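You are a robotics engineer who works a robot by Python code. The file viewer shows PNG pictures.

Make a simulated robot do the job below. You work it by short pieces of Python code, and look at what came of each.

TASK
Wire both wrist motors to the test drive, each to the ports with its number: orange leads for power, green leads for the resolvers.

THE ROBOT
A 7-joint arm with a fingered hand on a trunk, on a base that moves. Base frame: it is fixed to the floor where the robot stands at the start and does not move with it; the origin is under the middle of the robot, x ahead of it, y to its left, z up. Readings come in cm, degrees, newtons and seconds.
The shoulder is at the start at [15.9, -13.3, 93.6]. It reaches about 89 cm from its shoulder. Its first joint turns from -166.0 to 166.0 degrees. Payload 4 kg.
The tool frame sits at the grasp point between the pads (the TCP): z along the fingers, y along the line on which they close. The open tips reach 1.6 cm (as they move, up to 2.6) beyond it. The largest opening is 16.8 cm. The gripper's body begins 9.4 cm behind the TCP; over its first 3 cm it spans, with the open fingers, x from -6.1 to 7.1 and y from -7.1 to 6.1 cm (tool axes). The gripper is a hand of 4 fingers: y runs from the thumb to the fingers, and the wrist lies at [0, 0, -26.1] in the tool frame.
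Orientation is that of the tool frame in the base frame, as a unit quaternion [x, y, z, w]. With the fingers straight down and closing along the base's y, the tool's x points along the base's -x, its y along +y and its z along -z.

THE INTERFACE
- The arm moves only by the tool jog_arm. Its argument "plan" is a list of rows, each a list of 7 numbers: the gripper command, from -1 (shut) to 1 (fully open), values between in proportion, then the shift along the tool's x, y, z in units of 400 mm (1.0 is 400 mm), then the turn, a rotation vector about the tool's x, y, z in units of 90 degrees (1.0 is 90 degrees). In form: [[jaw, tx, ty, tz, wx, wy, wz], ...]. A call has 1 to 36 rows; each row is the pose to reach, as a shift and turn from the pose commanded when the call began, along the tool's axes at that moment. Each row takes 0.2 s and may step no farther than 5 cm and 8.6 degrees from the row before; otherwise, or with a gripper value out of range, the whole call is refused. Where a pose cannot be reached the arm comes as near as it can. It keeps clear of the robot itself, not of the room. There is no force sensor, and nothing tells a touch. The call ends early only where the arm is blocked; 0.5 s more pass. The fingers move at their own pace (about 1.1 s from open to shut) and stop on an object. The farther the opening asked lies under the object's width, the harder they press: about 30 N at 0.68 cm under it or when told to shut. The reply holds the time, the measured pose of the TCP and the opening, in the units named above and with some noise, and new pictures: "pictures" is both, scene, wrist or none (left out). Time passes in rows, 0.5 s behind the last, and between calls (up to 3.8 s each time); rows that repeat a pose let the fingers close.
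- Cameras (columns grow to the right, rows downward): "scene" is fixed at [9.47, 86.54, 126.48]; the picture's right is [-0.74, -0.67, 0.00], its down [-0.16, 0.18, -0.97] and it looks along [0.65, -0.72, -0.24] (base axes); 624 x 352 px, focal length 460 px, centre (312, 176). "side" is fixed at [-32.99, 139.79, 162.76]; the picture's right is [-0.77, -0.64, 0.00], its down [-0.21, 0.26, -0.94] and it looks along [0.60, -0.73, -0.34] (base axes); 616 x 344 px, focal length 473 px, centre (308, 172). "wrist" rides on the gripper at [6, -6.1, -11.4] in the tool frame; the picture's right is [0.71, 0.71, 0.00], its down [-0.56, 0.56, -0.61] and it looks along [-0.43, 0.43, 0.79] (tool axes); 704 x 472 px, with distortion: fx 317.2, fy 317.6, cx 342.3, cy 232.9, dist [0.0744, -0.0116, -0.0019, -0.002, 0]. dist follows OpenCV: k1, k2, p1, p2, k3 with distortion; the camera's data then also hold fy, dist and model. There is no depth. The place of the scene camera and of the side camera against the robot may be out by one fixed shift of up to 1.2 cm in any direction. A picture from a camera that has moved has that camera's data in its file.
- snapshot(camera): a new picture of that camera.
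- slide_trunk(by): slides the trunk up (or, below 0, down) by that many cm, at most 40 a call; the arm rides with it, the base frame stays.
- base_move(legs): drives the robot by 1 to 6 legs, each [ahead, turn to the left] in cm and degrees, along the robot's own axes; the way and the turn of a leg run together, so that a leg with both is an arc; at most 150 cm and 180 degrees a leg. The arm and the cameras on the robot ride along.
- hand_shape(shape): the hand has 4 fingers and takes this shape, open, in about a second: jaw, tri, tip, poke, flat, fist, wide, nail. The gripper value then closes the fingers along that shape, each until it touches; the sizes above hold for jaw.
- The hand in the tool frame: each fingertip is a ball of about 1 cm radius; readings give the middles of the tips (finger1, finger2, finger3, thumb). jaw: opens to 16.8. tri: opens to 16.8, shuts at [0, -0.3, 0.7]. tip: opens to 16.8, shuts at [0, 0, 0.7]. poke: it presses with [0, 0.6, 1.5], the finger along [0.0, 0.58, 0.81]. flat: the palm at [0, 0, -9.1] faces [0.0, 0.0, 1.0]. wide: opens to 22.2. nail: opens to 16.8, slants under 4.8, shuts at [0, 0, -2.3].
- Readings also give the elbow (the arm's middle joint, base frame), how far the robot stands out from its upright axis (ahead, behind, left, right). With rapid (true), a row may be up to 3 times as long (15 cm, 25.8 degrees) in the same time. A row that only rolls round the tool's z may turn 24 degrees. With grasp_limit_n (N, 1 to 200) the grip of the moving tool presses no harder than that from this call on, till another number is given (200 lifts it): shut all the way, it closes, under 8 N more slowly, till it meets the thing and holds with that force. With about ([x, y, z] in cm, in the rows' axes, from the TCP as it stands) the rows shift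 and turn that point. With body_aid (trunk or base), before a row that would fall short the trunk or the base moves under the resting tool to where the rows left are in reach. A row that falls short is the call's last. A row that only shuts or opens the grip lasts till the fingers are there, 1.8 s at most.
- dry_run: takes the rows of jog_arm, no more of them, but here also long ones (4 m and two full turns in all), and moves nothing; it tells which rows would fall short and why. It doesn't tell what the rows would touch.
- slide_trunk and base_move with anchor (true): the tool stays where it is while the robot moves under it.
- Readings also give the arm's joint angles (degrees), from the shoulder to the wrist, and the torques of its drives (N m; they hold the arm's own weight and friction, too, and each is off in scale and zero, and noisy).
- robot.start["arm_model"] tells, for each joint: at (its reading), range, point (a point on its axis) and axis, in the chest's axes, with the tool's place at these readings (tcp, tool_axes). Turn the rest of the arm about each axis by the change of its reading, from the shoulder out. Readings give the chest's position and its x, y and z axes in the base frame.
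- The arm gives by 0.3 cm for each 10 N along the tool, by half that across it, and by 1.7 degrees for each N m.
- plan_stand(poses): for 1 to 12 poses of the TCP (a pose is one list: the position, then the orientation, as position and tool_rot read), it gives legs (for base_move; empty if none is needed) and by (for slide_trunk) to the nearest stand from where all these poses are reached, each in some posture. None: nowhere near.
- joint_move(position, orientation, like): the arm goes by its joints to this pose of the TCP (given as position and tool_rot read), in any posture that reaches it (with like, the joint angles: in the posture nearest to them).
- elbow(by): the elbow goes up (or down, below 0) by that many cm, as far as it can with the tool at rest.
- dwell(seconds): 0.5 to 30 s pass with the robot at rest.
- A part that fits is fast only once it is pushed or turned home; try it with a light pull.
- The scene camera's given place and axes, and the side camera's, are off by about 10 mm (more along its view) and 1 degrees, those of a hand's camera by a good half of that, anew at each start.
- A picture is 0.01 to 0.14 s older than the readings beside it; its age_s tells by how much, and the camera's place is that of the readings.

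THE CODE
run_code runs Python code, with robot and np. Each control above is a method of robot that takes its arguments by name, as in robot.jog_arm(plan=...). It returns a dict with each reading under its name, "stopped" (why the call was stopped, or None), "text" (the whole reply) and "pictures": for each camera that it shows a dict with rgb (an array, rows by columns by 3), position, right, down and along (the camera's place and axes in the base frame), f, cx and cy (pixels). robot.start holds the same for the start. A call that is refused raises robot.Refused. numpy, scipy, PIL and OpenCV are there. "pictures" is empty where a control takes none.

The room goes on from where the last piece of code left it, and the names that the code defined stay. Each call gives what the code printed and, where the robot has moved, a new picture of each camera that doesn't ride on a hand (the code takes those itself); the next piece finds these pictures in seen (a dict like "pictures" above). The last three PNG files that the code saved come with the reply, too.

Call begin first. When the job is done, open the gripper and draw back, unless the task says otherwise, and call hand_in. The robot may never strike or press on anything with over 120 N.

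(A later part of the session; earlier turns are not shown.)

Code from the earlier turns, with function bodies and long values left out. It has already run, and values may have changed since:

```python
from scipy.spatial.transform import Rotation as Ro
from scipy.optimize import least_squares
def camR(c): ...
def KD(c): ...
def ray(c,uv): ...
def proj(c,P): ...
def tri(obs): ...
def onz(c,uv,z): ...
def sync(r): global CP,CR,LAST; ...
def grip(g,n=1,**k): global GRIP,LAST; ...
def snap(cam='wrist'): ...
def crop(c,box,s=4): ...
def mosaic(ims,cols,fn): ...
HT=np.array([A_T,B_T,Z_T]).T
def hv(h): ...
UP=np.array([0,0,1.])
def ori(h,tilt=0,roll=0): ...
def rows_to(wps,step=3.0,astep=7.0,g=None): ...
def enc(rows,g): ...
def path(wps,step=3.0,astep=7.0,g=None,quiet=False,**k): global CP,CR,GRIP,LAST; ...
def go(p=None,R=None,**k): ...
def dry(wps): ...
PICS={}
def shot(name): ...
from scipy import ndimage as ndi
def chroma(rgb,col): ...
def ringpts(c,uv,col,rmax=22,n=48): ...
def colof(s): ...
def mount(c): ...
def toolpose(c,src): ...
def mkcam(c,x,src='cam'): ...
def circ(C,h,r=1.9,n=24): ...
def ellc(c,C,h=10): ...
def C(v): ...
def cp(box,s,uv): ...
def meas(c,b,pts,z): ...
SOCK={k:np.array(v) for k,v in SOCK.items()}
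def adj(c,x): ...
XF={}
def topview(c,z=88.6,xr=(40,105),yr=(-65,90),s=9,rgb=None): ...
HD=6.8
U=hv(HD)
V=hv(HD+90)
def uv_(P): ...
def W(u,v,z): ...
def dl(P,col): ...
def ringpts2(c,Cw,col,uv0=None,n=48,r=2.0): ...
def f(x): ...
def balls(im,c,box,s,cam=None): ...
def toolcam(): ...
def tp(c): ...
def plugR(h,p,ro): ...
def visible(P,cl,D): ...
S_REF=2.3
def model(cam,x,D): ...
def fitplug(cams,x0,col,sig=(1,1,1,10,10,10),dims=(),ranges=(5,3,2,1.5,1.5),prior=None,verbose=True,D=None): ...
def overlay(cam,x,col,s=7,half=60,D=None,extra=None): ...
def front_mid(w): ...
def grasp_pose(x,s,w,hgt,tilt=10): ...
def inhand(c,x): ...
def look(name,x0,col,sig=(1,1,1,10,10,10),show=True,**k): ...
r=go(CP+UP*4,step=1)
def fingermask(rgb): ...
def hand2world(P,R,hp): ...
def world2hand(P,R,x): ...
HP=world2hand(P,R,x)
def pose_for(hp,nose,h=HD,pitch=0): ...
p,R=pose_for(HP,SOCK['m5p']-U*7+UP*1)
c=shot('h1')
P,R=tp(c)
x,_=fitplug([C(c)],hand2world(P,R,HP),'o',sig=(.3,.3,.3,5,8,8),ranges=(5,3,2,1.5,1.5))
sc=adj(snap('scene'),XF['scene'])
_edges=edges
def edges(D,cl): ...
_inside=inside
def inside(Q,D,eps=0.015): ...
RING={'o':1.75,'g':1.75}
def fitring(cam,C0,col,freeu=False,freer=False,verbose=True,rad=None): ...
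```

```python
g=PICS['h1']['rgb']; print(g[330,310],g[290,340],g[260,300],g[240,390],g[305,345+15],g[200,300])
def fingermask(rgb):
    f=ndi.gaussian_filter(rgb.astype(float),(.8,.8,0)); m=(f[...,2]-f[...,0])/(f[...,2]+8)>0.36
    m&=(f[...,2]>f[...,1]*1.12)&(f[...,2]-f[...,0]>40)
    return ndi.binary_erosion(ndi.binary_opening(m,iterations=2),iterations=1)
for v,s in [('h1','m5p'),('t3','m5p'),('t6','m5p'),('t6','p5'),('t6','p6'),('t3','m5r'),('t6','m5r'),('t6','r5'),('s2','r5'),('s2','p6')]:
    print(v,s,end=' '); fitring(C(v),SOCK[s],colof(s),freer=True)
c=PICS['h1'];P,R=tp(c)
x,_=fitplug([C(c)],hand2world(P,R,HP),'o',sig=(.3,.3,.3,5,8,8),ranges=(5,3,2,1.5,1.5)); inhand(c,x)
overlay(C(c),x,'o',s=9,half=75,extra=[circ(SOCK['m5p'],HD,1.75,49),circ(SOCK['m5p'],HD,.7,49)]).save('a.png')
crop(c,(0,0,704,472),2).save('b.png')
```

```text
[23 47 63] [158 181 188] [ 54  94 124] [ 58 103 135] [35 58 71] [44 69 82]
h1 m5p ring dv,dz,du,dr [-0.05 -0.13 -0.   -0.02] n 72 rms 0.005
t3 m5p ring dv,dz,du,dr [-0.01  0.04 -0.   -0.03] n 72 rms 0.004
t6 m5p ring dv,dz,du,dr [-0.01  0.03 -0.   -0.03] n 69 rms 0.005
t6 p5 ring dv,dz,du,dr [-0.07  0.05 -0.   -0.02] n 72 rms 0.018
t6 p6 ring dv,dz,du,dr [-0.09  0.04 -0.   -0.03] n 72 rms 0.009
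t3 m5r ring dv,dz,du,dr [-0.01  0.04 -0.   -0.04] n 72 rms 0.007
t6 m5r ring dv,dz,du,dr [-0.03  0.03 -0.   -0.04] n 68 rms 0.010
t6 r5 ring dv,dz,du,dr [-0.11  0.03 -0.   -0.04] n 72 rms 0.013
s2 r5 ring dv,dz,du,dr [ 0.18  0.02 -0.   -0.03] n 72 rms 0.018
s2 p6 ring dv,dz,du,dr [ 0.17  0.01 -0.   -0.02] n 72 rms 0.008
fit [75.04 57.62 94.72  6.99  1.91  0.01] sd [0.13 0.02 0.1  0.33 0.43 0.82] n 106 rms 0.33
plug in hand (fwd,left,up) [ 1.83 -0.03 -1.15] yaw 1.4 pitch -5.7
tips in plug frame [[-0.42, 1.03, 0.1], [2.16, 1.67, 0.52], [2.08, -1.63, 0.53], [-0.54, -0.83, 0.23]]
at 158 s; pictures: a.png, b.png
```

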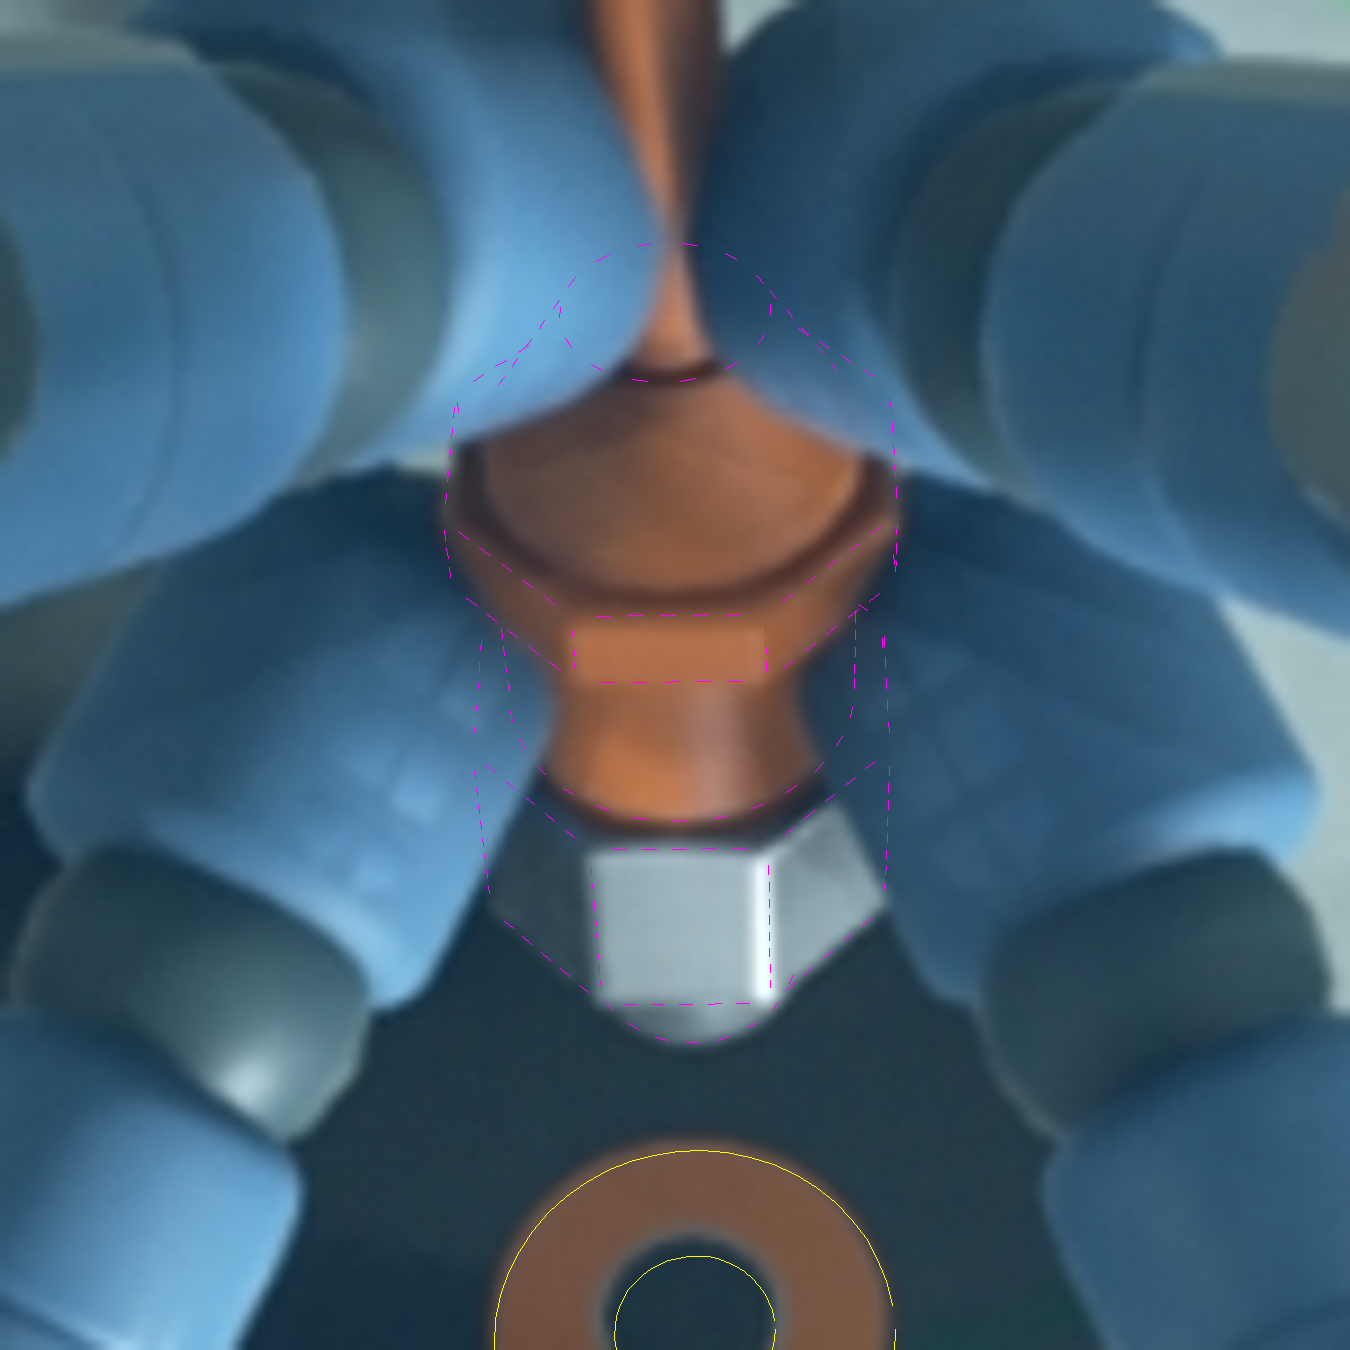

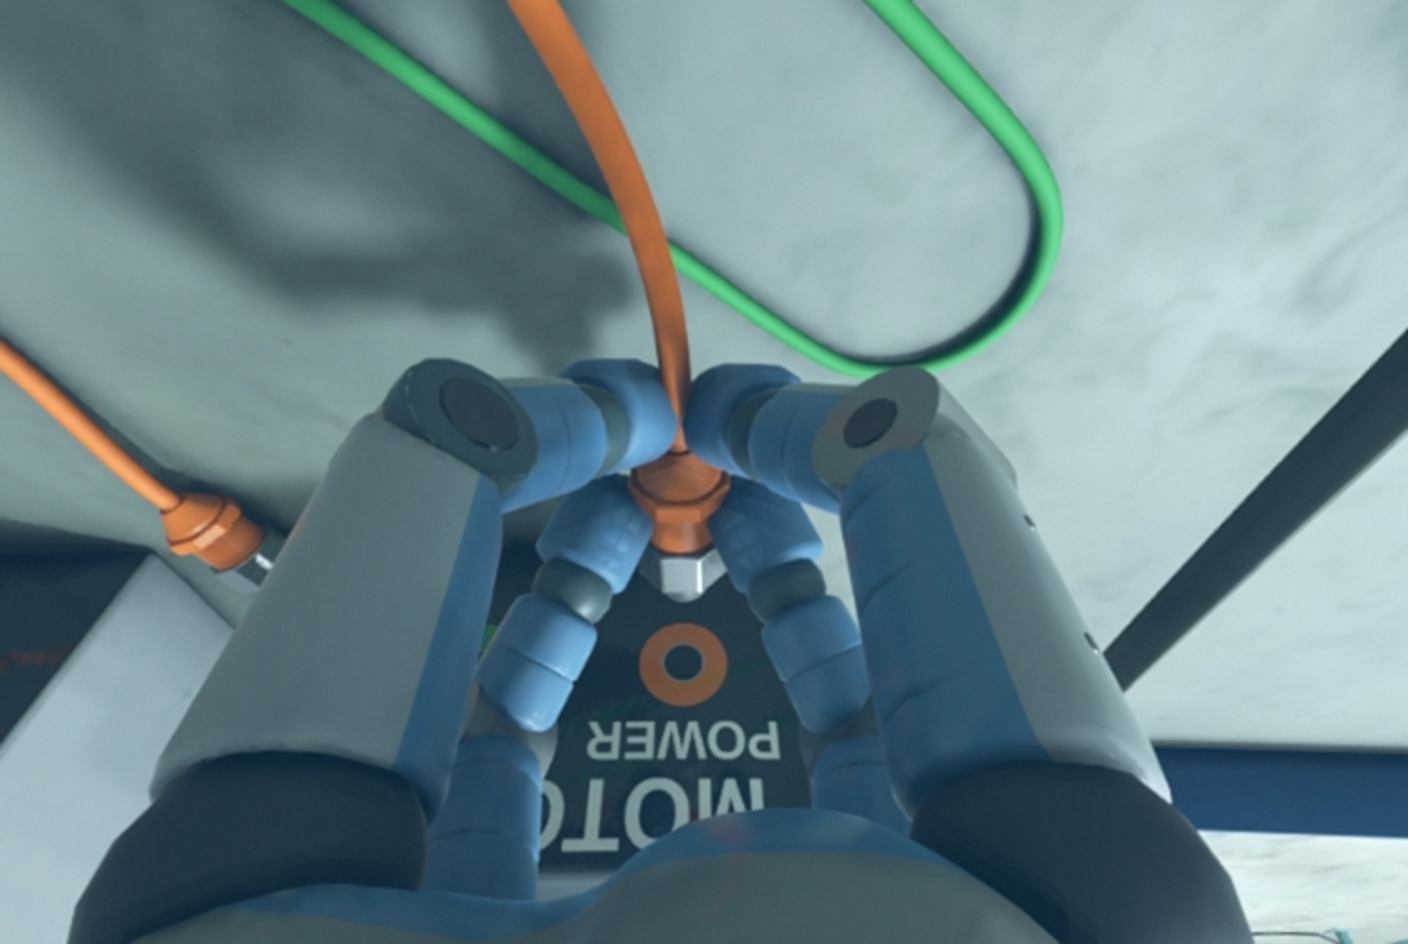

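```python
RING={'o':1.725,'g':1.712}
def nose_of(x,s=5.9): return x[:3]+plugR(*x[3:6])[:,0]*(s-S_REF)
def measure(sock,name='m',show=True,sig=(.15,.2,.15,3,4,4),upd=True):
    global HP
    col=colof(sock); c=shot(name); P,R=tp(c); cc=C(c)
    x,_=fitplug([cc],hand2world(P,R,HP),col,sig=sig,ranges=(4,3,2,1.5,1.5),verbose=False)
    hp=world2hand(P,R,x)
    if upd: HP=hp
    try: Cc=fitring(cc,SOCK[sock],col,verbose=False)
    except Exception as e: print('no ring'); Cc=SOCK[sock]
    d=uv_(nose_of(x)-Cc); c['x']=x;c['ring']=Cc
    print('nose-ring u,v,z',d,'yaw %.1f pitch %.1f'%(x[3]-HD,x[4]),'| hp',hp,'| ring',uv_(Cc-SOCK[sock]),'tool-cmd',uv_(P-CP))
    im=overlay(cc,x,col,s=6,half=75,extra=[circ(Cc,HD,RING[col],49)])
    if show: im.save('a.png')
    c['im']=im
    return d,x,c
def turn_about(pt,dyaw=0,dpitch=0):
    Rw=Ro.from_rotvec(UP*np.radians(dyaw))*Ro.from_rotvec(-V*np.radians(dpitch))
    return pt+Rw.apply(CP-pt),Rw*CR
def align(sock,d,x,gap,pitch=None,dz=0,dv=0,step=1):
    p,R=turn_about(nose_of(x),HD-x[3],0 if pitch is None else pitch-x[4])
    return go(p+W(-gap-d[0],dv-d[1],dz-d[2]),R,step=step,astep=3,quiet=True)
HP=world2hand(P,R,x)
d,x,c=measure('m5p')
align('m5p',d,x,2.0,pitch=3); d,x,c=measure('m5p')
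align('m5p',d,x,0.45); d,x,c=measure('m5p','i1')
print(LAST['joint torques'])
```

```text
nose-ring u,v,z [-7.02  0.2   1.13] yaw 0.2 pitch 2.0 | hp [ 1.82 -0.03 -1.15  1.41 -5.66  0.03] | ring [-0.   -0.03 -0.14] tool-cmd [ 0.02  0.14 -0.15]
nose-ring u,v,z [-2.03 -0.08 -0.02] yaw 0.0 pitch 3.2 | hp [ 1.79 -0.05 -1.12  1.69 -5.36 -0.99] | ring [ 0.    0.01 -0.03] tool-cmd [ 0.04  0.14 -0.1 ]
nose-ring u,v,z [-0.4   0.09 -0.  ] yaw 0.3 pitch 3.1 | hp [ 1.77 -0.05 -1.1   2.03 -5.5  -0.9 ] | ring [-0.    0.01 -0.05] tool-cmd [ 0.11  0.21 -0.12]
[-0.44, 1.03, -10.5, -5.58, 0.28, -0.38, -0.06]
at 162 s; pictures: scene, side, a.png
```

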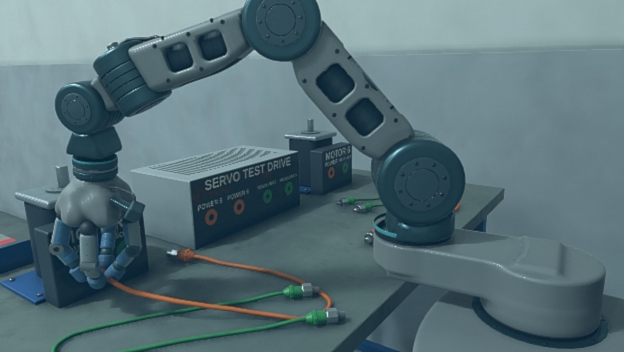

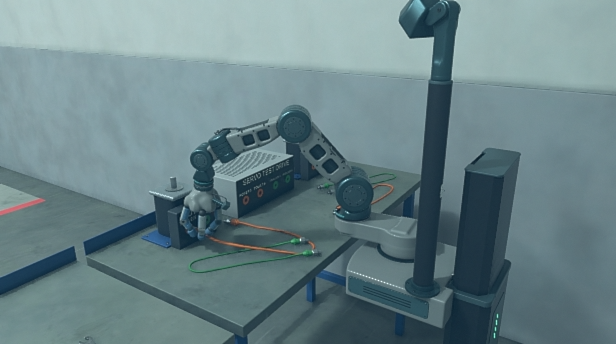

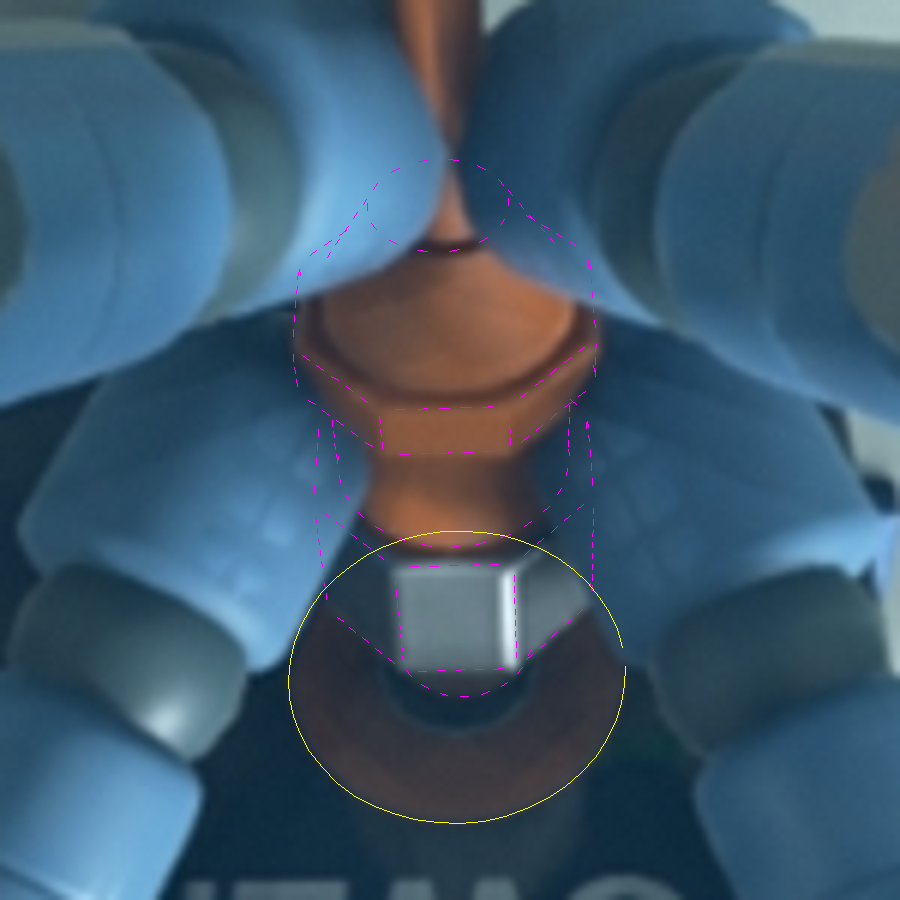

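```python
AM=robot.start['arm_model']
def fk(q,r):
    pts=np.array(AM['point'],float);ax=np.array(AM['axis'],float);tcp=np.array(AM['tcp'],float)
    for i in range(7):
        Rr=Ro.from_rotvec(ax[i]/np.linalg.norm(ax[i])*np.radians(q[i]-AM['at'][i]))
        tcp=pts[i]+Rr.apply(tcp-pts[i])
        if i<6: pts[i+1:]=pts[i]+Rr.apply(pts[i+1:]-pts[i]); ax[i+1:]=Rr.apply(ax[i+1:])
    A=np.array(r['chest axes']); o=np.array(r['chest position'])
    return o+pts@A,ax@A,o+tcp@A
def force(r,r0):
    pts,ax,tcp=fk(r['joint angles'],r); J=np.cross(ax,tcp-pts)/100
    dt=np.array(r['joint torques'])-r0['joint torques']; w=1/np.array([.7,.4,.5,.4,.15,.15,.1])
    return uv_(np.linalg.lstsq(J*w[:,None],dt*w,rcond=None)[0])
def push(du,r0,dv=0,dz=0,tag=''):
    r=go(CP+W(du,dv,dz),quiet=True,step=.5)
    print(tag,'cmd u %.2f'%uv_(CP)[0],'lag',uv_(np.array(r['position'])-CP),'F',force(r,r0),'tips',np.linalg.norm(np.array(r['fingertips'])[:,:2],axis=1))
    return r
r0=push(0.15,LAST,dv=-0.07)
for i in range(5):
    r=push(0.17,r0)
    if force(r,r0)[0]>8: break
d,x,c=measure('m5p','i2')
```

```text
cmd u 86.08 lag [ 0.04  0.1  -0.12] F [-0.14  0.4   0.23] tips [1.29 2.36 2.38 1.33]
 cmd u 86.25 lag [-0.04 -0.02 -0.11] F [-0.13 -0.16  0.59] tips [1.29 2.36 2.38 1.33]
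 cmd u 86.42 lag [-0.17  0.03  0.07] F [ 2.28  0.29 -1.08] tips [1.29 2.23 2.38 1.33]
 cmd u 86.59 lag [-0.01  0.04 -0.06] F [ 2.26  0.12 -0.77] tips [1.29 2.23 2.38 1.33]
 cmd u 86.76 lag [-0.09  0.02  0.08] F [ 4.94  0.6  -1.74] tips [1.29 2.23 2.38 1.33]
 cmd u 86.93 lag [-0.33  0.03 -0.12] F [ 7.5   0.91 -2.39] tips [1.29 2.23 2.38 1.33]
nose-ring u,v,z [ 0.24 -0.02  0.16] yaw 0.2 pitch 4.3 | hp [ 1.76 -0.05 -1.08  1.57 -4.36 -0.76] | ring [0.   0.16 0.03] tool-cmd [-0.23  0.31  0.01]
at 165 s; pictures: scene, side, a.png
```

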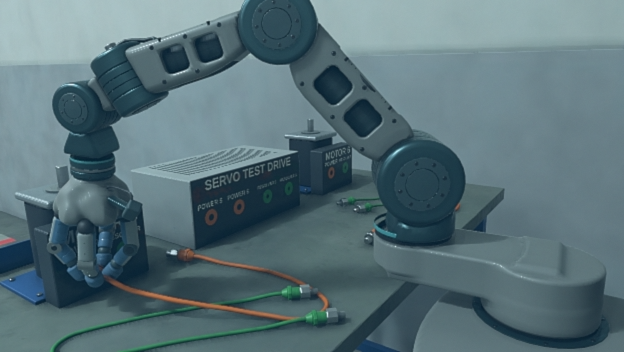

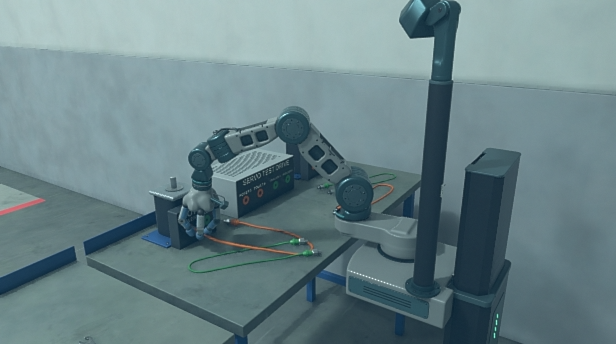

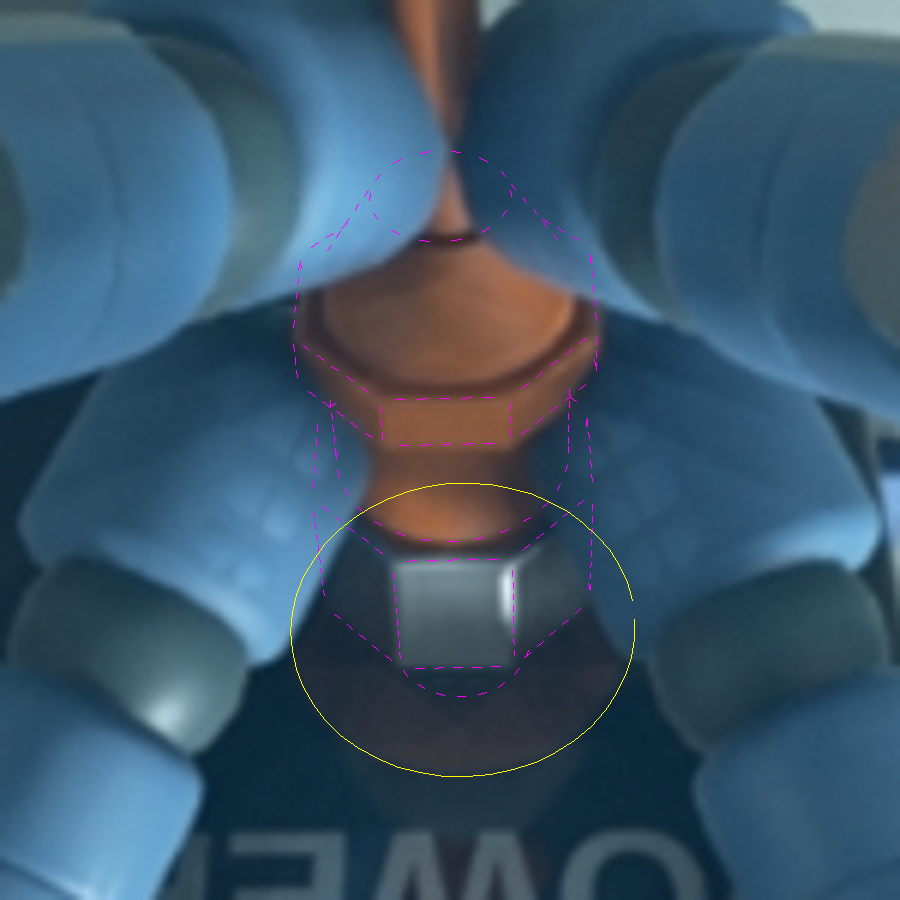

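```python
def enh(rgb,lo=10,hi=90):
    return (np.clip((rgb.astype(float)-lo)/(hi-lo),0,1)*255).astype(np.uint8)
def avgshot(n=6):
    return np.mean([snap()['rgb'].astype(float) for i in range(n)],0)
a=avgshot(4)
box=(295,255,395,345)
ch=chroma(a,'o'); chi=np.clip((ch+45)/50,0,1)*255
ch1=chroma(PICS['i1']['rgb'],'o'); chi1=np.clip((ch1+45)/50,0,1)*255
mosaic([crop(enh(PICS['i1']['rgb']),box,8),crop(enh(a),box,8),crop(chi1.astype(np.uint8),box,8),crop(chi.astype(np.uint8),box,8)],2,'a.png')
```

```text
at 165 s; pictures: a.png
```

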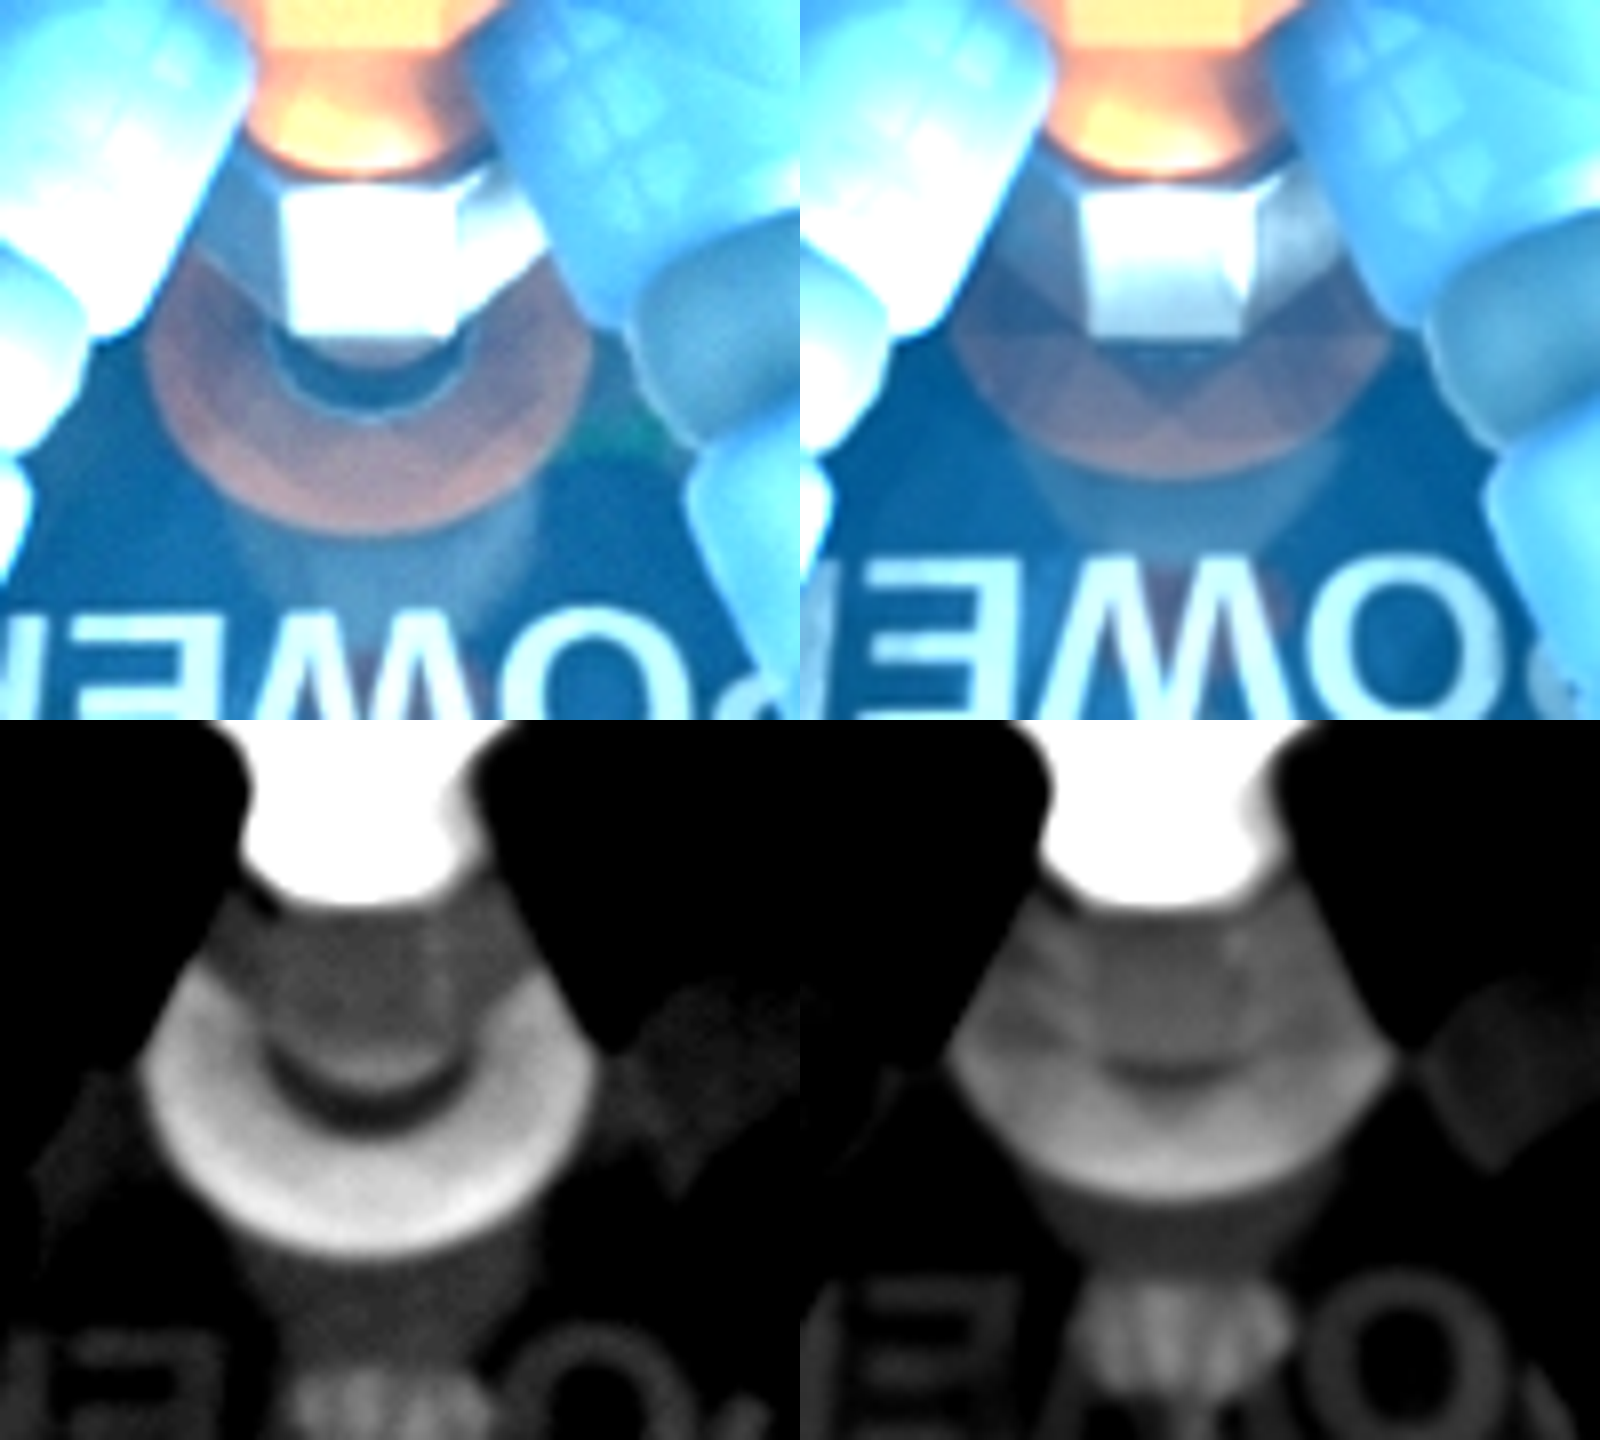

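```python
def force(r,r0,full=False):
    pts,ax,tcp=fk(r['joint angles'],r); n=nose_of(hand2world(tcp,Ro.from_quat(r['tool_rot']),HP),5.2); J=np.cross(ax,n-pts)/100
    dt=np.array(r['joint torques'])-r0['joint torques']; w=1/np.array([.7,.4,.5,.4,.15,.15,.1])
    F=np.linalg.lstsq(J*w[:,None],dt*w,rcond=None)[0]
    return (uv_(F),dt-J@F) if full else uv_(F)
print(force(LAST,r0,True))
r=push(0,r0,dz=0.12)
for i in range(6):
    r=push(0.15,r0); print('   ',force(r,r0,True)[1])
    if force(r,r0)[0]>16: break
d,x,c=measure('m5p','i3')
crop(enh(c['rgb'],10,160),(200,150,490,440),4).save('b.png')
```

```text
(array([ 7.73,  0.82, -2.3 ]), array([ 0.43, -0.17, -0.29,  0.37, -0.01, -0.06,  0.01]))
 cmd u 86.93 lag [-0.27  0.11 -0.06] F [ 5.16  0.4  -0.8 ] tips [1.29 2.23 2.38 1.33]
 cmd u 87.08 lag [-0.23 -0.03 -0.15] F [ 5.33  0.18 -1.16] tips [1.29 2.23 2.38 1.33]
    [ 0.8  -0.47 -0.36  0.51  0.03 -0.09  0.  ]
 cmd u 87.23 lag [-0.33 -0.04 -0.16] F [ 7.51  0.42 -1.62] tips [1.29 2.23 2.38 1.33]
    [ 0.61 -0.19 -0.36  0.45 -0.03 -0.07  0.02]
 cmd u 87.38 lag [-0.26 -0.03 -0.12] F [10.83  1.27 -2.45] tips [1.29 2.23 2.38 1.33]
    [ 0.3  -0.38 -0.45  0.64  0.05 -0.11  0.04]
 cmd u 87.53 lag [-0.49 -0.02 -0.08] F [14.1   1.66 -2.72] tips [1.29 2.23 2.38 1.33]
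    [ 0.68 -0.52 -0.57  0.79  0.04 -0.13  0.04]
 cmd u 87.68 lag [-0.61 -0.02 -0.12] F [15.51  1.83 -3.5 ] tips [1.29 2.23 2.38 1.33]
    [ 1.1  -0.64 -0.71  0.96  0.01 -0.16  0.06]
 cmd u 87.83 lag [-0.74 -0.09 -0.15] F [20.73  2.9  -5.  ] tips [1.29 2.23 2.33 1.33]
    [ 1.41 -1.26 -1.16  1.66  0.12 -0.29  0.12]
nose-ring u,v,z [ 0.68 -0.56  0.22] yaw -0.3 pitch 4.0 | hp [ 1.74 -0.05 -1.08  1.09 -4.24 -0.18] | ring [-0.    0.58 -0.06] tool-cmd [-0.67  0.23 -0.1 ]
at 169 s; pictures: scene, side, a.png, b.png
```

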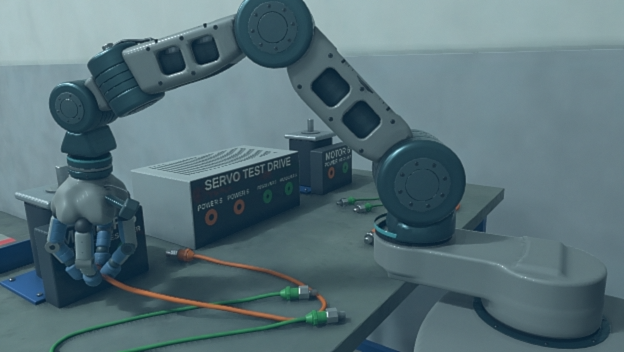

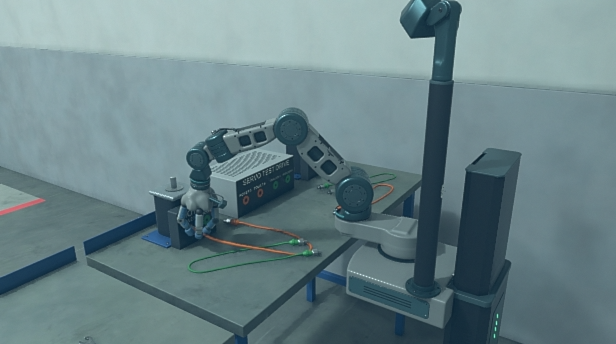

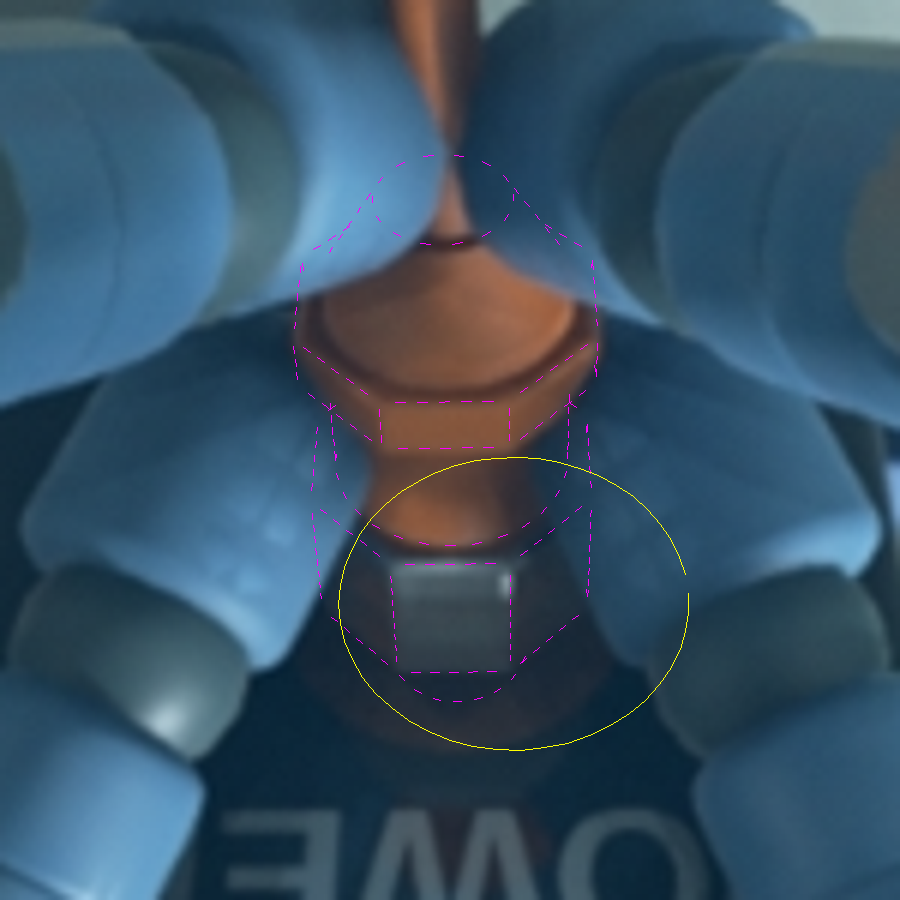

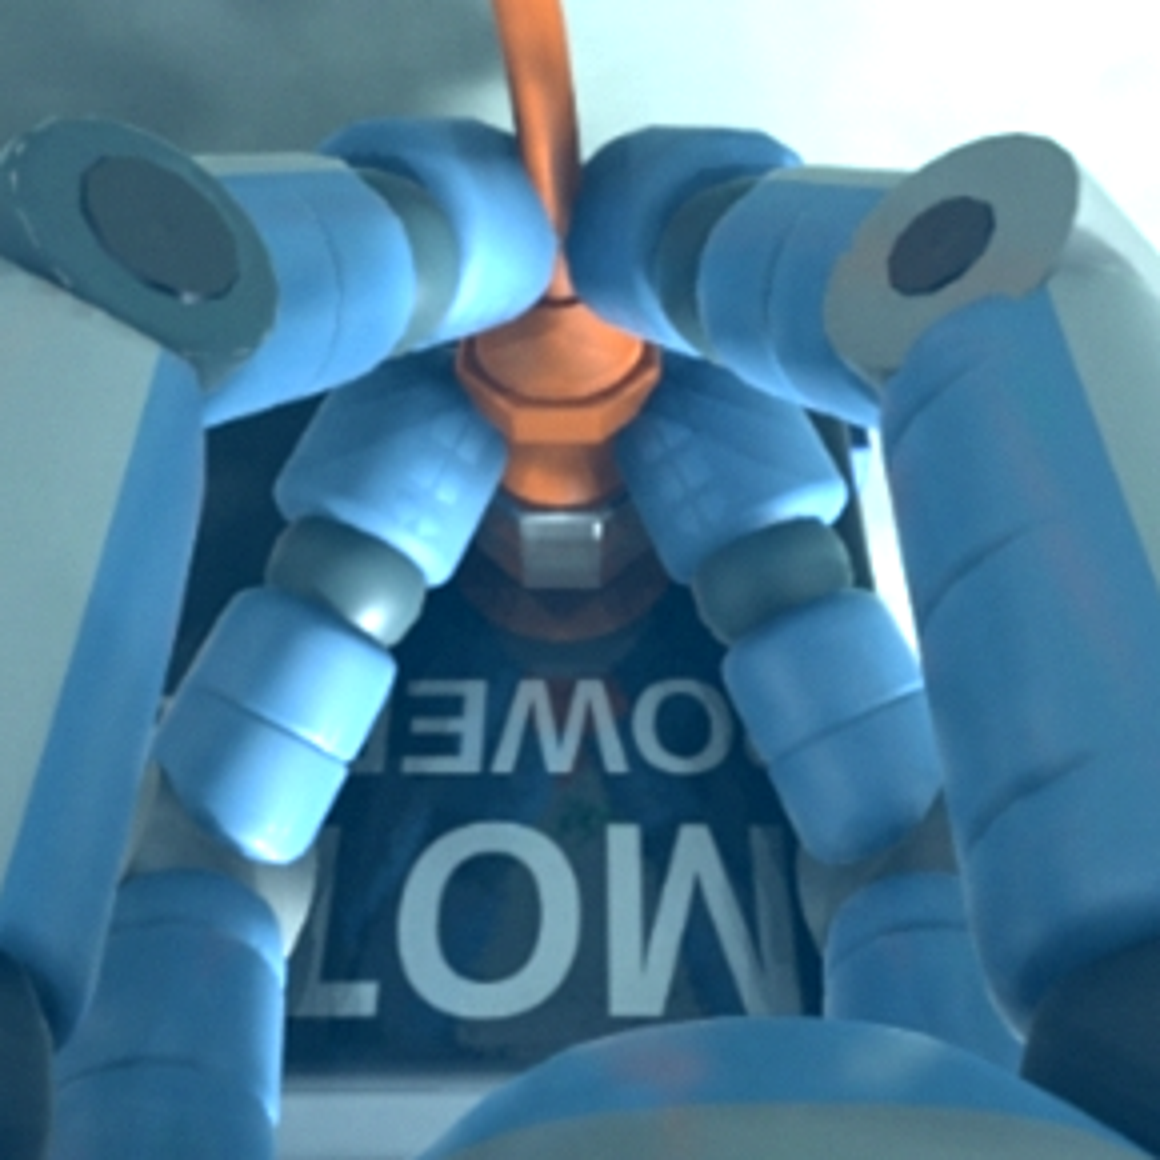

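```python
rA=LAST
def force_at(r,r0,hp3):
    pts,ax,tcp=fk(r['joint angles'],r); n=hand2world(tcp,Ro.from_quat(r['tool_rot']),list(hp3)+[0,0,0])[:3]; J=np.cross(ax,n-pts)/100
    dt=np.array(r['joint torques'])-r0['joint torques']; w=1/np.array([.7,.4,.5,.4,.15,.15,.1])
    F=np.linalg.lstsq(J*w[:,None],dt*w,rcond=None)[0]
    return uv_(F),dt-J@F
for h in [-1.5,1,3.7,7,10]: print(h,force_at(rA,r0,[5.2,0,h]))
for i in range(4): r=push(-0.15,r0); print('   ',force(r,r0,True)[1])
```

```text
-1.5 (array([20.72,  2.79, -4.93]), array([ 1.37, -1.29, -1.13,  1.66,  0.12, -0.3 ,  0.14]))
1 (array([22.32,  3.27, -4.63]), array([ 1.28, -1.43, -1.2 ,  1.84,  0.17, -0.36,  0.17]))
3.7 (array([24.33,  3.9 , -4.22]), array([ 1.17, -1.61, -1.3 ,  2.07,  0.23, -0.44,  0.2 ]))
7 (array([27.31,  4.87, -3.54]), array([ 1.04, -1.84, -1.41,  2.41,  0.31, -0.58,  0.26]))
10 (array([30.61,  6.01, -2.63]), array([ 0.92, -2.08, -1.52,  2.79,  0.41, -0.77,  0.32]))
 cmd u 87.68 lag [-0.59 -0.1  -0.12] F [16.41  1.93 -3.36] tips [1.29 2.23 2.39 1.33]
    [ 2.26 -1.11 -0.91  1.23 -0.03 -0.23  0.15]
 cmd u 87.53 lag [-0.45 -0.1  -0.13] F [12.4   1.42 -3.04] tips [1.29 2.23 2.39 1.33]
    [ 1.78 -1.08 -0.77  1.09  0.04 -0.2   0.11]
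 cmd u 87.38 lag [-0.31 -0.11 -0.12] F [ 9.98  0.8  -1.28] tips [1.29 2.23 2.39 1.33]
    [ 2.2  -0.98 -0.64  0.86 -0.03 -0.16  0.09]
 cmd u 87.23 lag [-0.17 -0.11 -0.12] F [ 5.81  0.25 -1.17] tips [1.29 2.23 2.39 1.33]
    [ 1.63 -0.89 -0.51  0.73  0.02 -0.14  0.06]
at 170 s; pictures: scene, side
```

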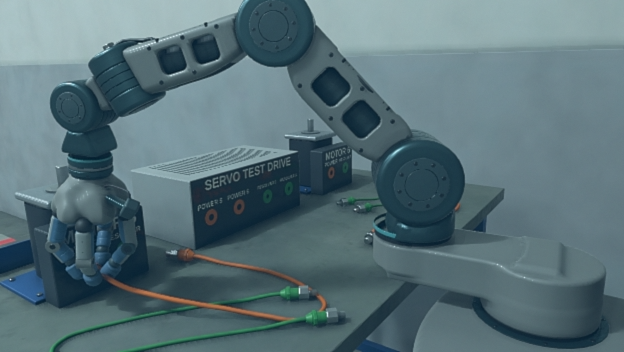

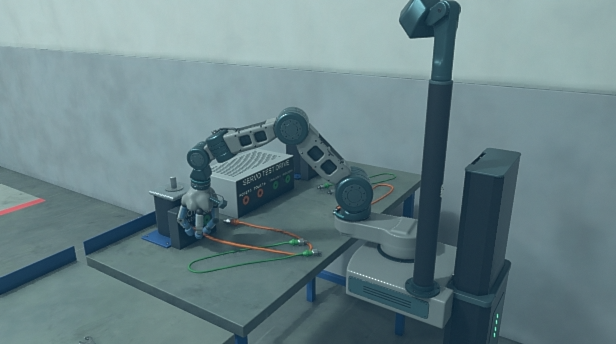

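```python
for i in range(4): r=push(-0.12,r0); print('   ',force(r,r0,True)[1])
d,x,c=measure('m5p','i4',upd=False)
```

```text
cmd u 87.11 lag [-0.05 -0.11 -0.12] F [ 2.42 -0.23 -0.23] tips [1.29 2.23 2.39 1.33]
    [ 0.35 -0.76 -0.41  0.68  0.14 -0.13  0.07]
 cmd u 86.99 lag [ 0.06 -0.12 -0.13] F [-1.49 -1.07  0.42] tips [1.29 2.23 2.39 1.33]
    [ 1.51 -0.52 -0.28  0.35 -0.05 -0.06  0.02]
 cmd u 86.87 lag [ 0.17 -0.13 -0.12] F [-6.15 -1.91  2.01] tips [1.29 2.4  2.39 1.33]
    [ 1.02 -0.51 -0.02  0.07  0.02 -0.02 -0.01]
 cmd u 86.75 lag [ 0.34  0.02 -0.02] F [-8.42 -1.96  2.19] tips [1.29 2.4  2.39 1.33]
    [ 0.81 -0.42  0.01  0.03  0.02 -0.02  0.  ]
nose-ring u,v,z [ 0.66 -0.03  0.15] yaw 0.1 pitch 4.0 | hp [ 1.76 -0.04 -1.09  1.59 -4.97 -0.14] | ring [-0.    0.15  0.01] tool-cmd [ 0.37  0.29 -0.12]
at 172 s; pictures: scene, side, a.png
```

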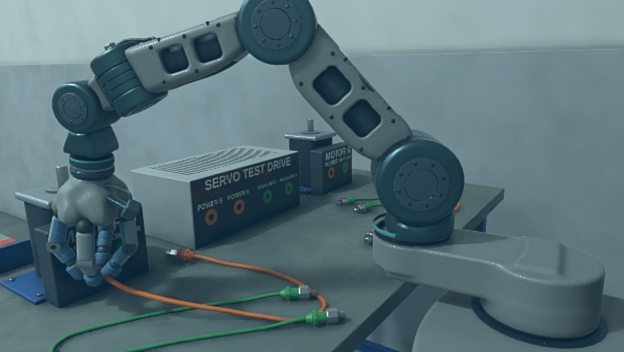

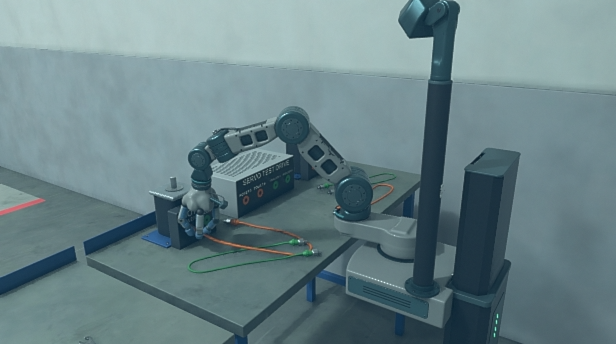

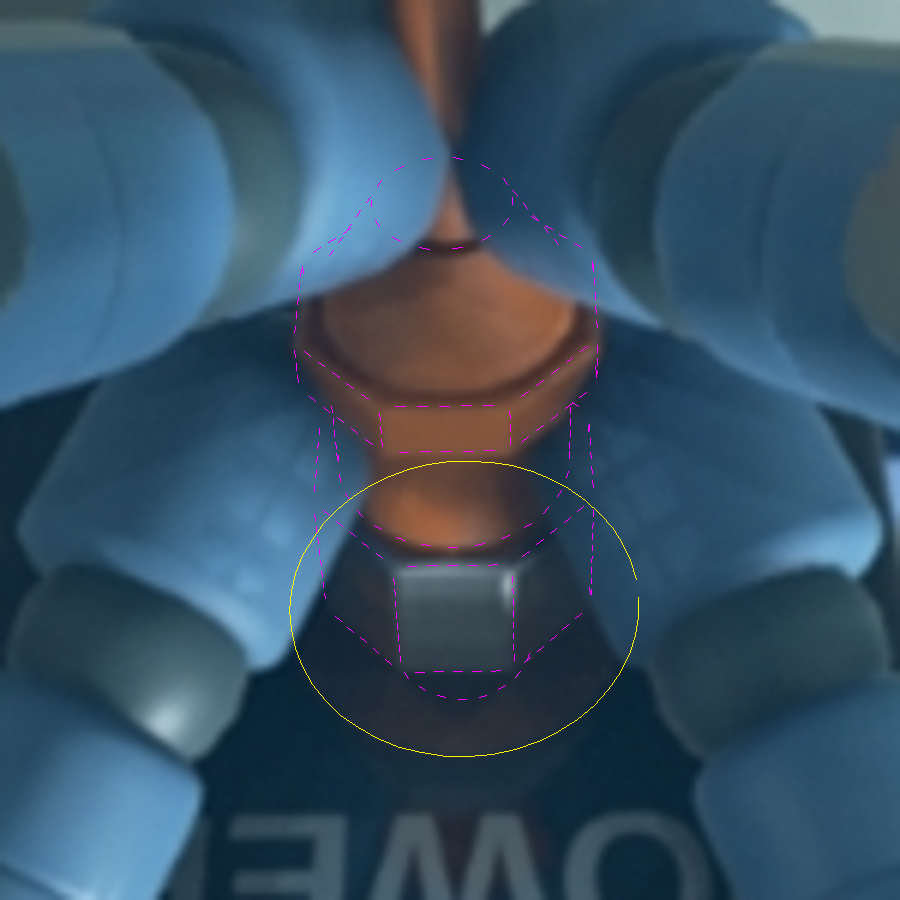

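```python
r=push(0.27,r0)
xs=hand2world(*tp(c),HP)
r=grip(-0.55,2); print(r['fingertips'],force(r,r0))
r=go(CP+W(-0.3,0,0.1),g=-0.47,quiet=True); r=grip(-0.47,2); print(r['fingertips'],force(r,r0))
c,x=look('j1',xs,'o',sig=(.3,.3,.3,4,8,8),show=False); print(uv_(nose_of(x)-SOCK['m5p']),x)
im=overlay(C(c),x,'o',s=6,half=75); im.save('a.png')
```

```text
cmd u 87.02 lag [0.04 0.03 0.01] F [-1.34 -0.49  1.18] tips [1.29 2.16 2.39 1.33]
[[2.82, -0.05, 0.75], [-0.04, 2.79, 0.58], [-2.86, 0.07, 0.73], [0.0, -2.76, 0.62]] [ 2.71  0.   -0.34]
[[3.16, 0.07, 0.73], [-0.04, 3.29, 0.71], [-3.2, -0.01, 0.73], [0.03, -3.24, 0.63]] [-0.52 -0.23 -0.2 ]
fit [82.49 58.34 93.8   6.79  3.37  0.81] sd [0.06 0.01 0.05 0.32 0.51 0.68] n 166 rms 0.31
plug in hand (fwd,left,up) [ 1.93  0.03 -1.23] yaw 1.5 pitch -5.2
tips in plug frame [[-1.78, 2.37, 0.09], [2.74, 2.26, 0.52], [2.52, -2.3, 0.55], [-2.04, -2.18, 0.23]]
[ 0.47 -0.01  0.16] [82.49 58.34 93.8   6.79  3.37  0.81]
at 175 s; pictures: scene, side, a.png
```

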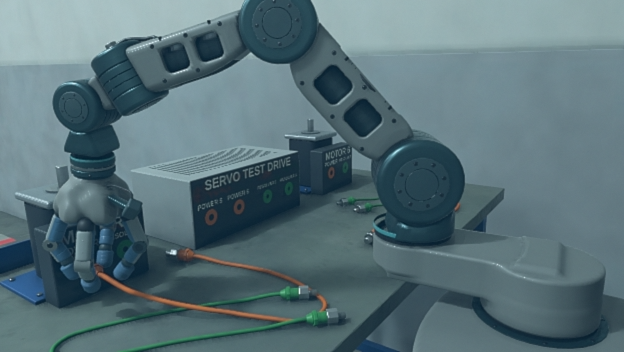

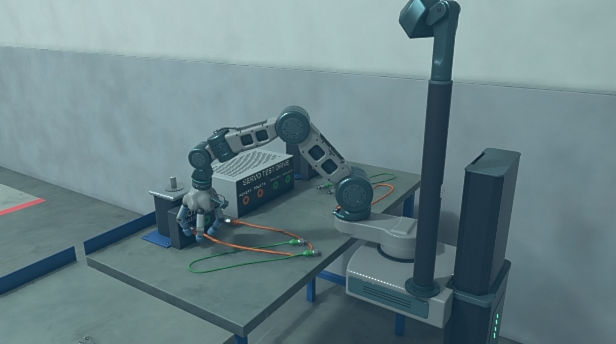

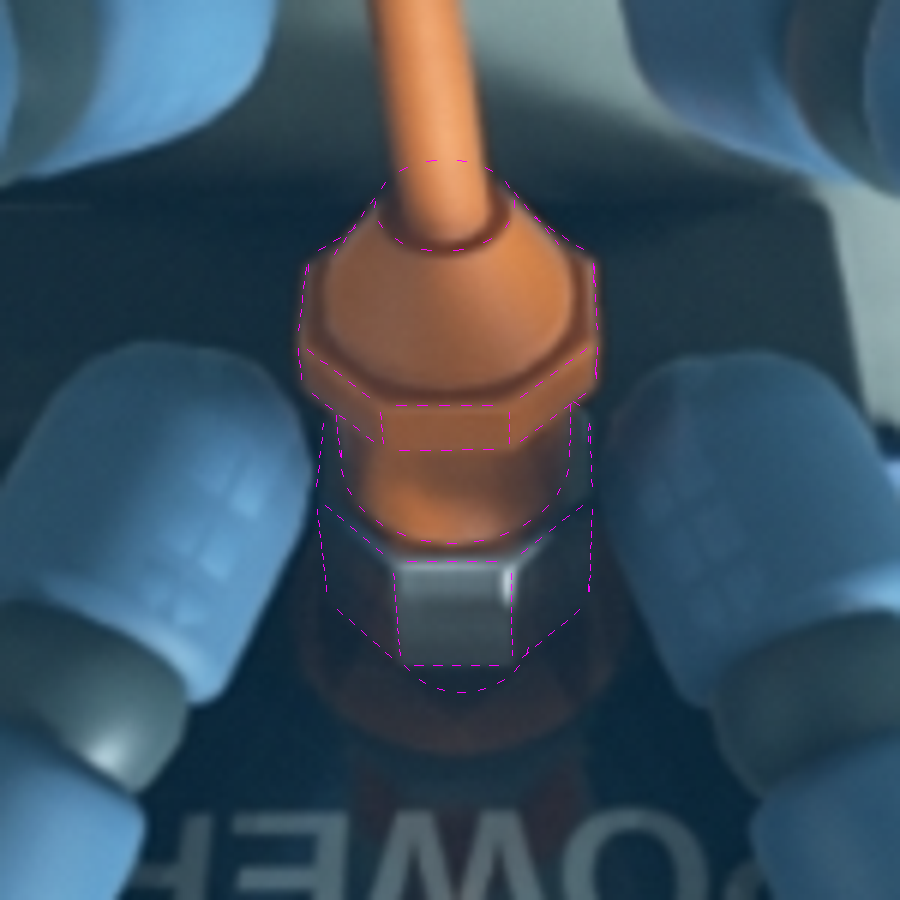

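```python
xs=x.copy()
go(CP+W(-1.0,0,2.5),step=.7); go(CP+W(-2.5,0,2),step=1)
grip(-0.1)
go(W(84,50,99),ori(HD,22,80),step=1.5)
c=shot('j2')
x,_=fitplug([C(c)],xs,'o',sig=(.3,.3,.3,4,8,8)); print(uv_(nose_of(x)-SOCK['m5p']))
x,_=fitplug([C(c),C('j1')],xs,'o',sig=(.3,.3,.3,4,8,8)); print(uv_(nose_of(x)-SOCK['m5p']))
overlay(C(c),x,'o',s=7,half=70,extra=[circ(SOCK['m5p'],HD,1.725,49)]).save('a.png')
crop(c,(0,0,704,472),2).save('b.png')
```

```text
at [79.4  57.87 97.16] err [-0.02 -0.03 -0.12] [ 0.08  0.14 -0.09] gap 4.48 q [-6.9, -26.8, 30.1, 83.9, 9.1, 58.4, -18.6]
at [76.84 57.52 99.25] err [-0.1  -0.08 -0.03] [ 0.15 -0.01 -0.08] gap 4.48 q [-6.8, -28.9, 24.1, 88.9, 9.9, 59.4, -17.3]
at [77.51 59.48 98.92] err [ 0.02 -0.11 -0.08] [ 0.01  0.02 -0.15] gap 7.62 q [-15.0, -25.8, 17.9, 102.4, 18.6, 41.1, 60.6]
fit [82.63 58.56 93.89  7.05  2.41  1.39] sd [0.06 0.04 0.07 0.47 0.59 0.78] n 194 rms 0.30
[0.63 0.2  0.19]
fit [82.76 58.37 93.6   7.8   4.34  1.28] sd [0.02 0.01 0.01 0.28 0.35 0.56] n 340 rms 0.37
[0.73 0.05 0.03]
at 182 s; pictures: scene, side, a.png, b.png
```

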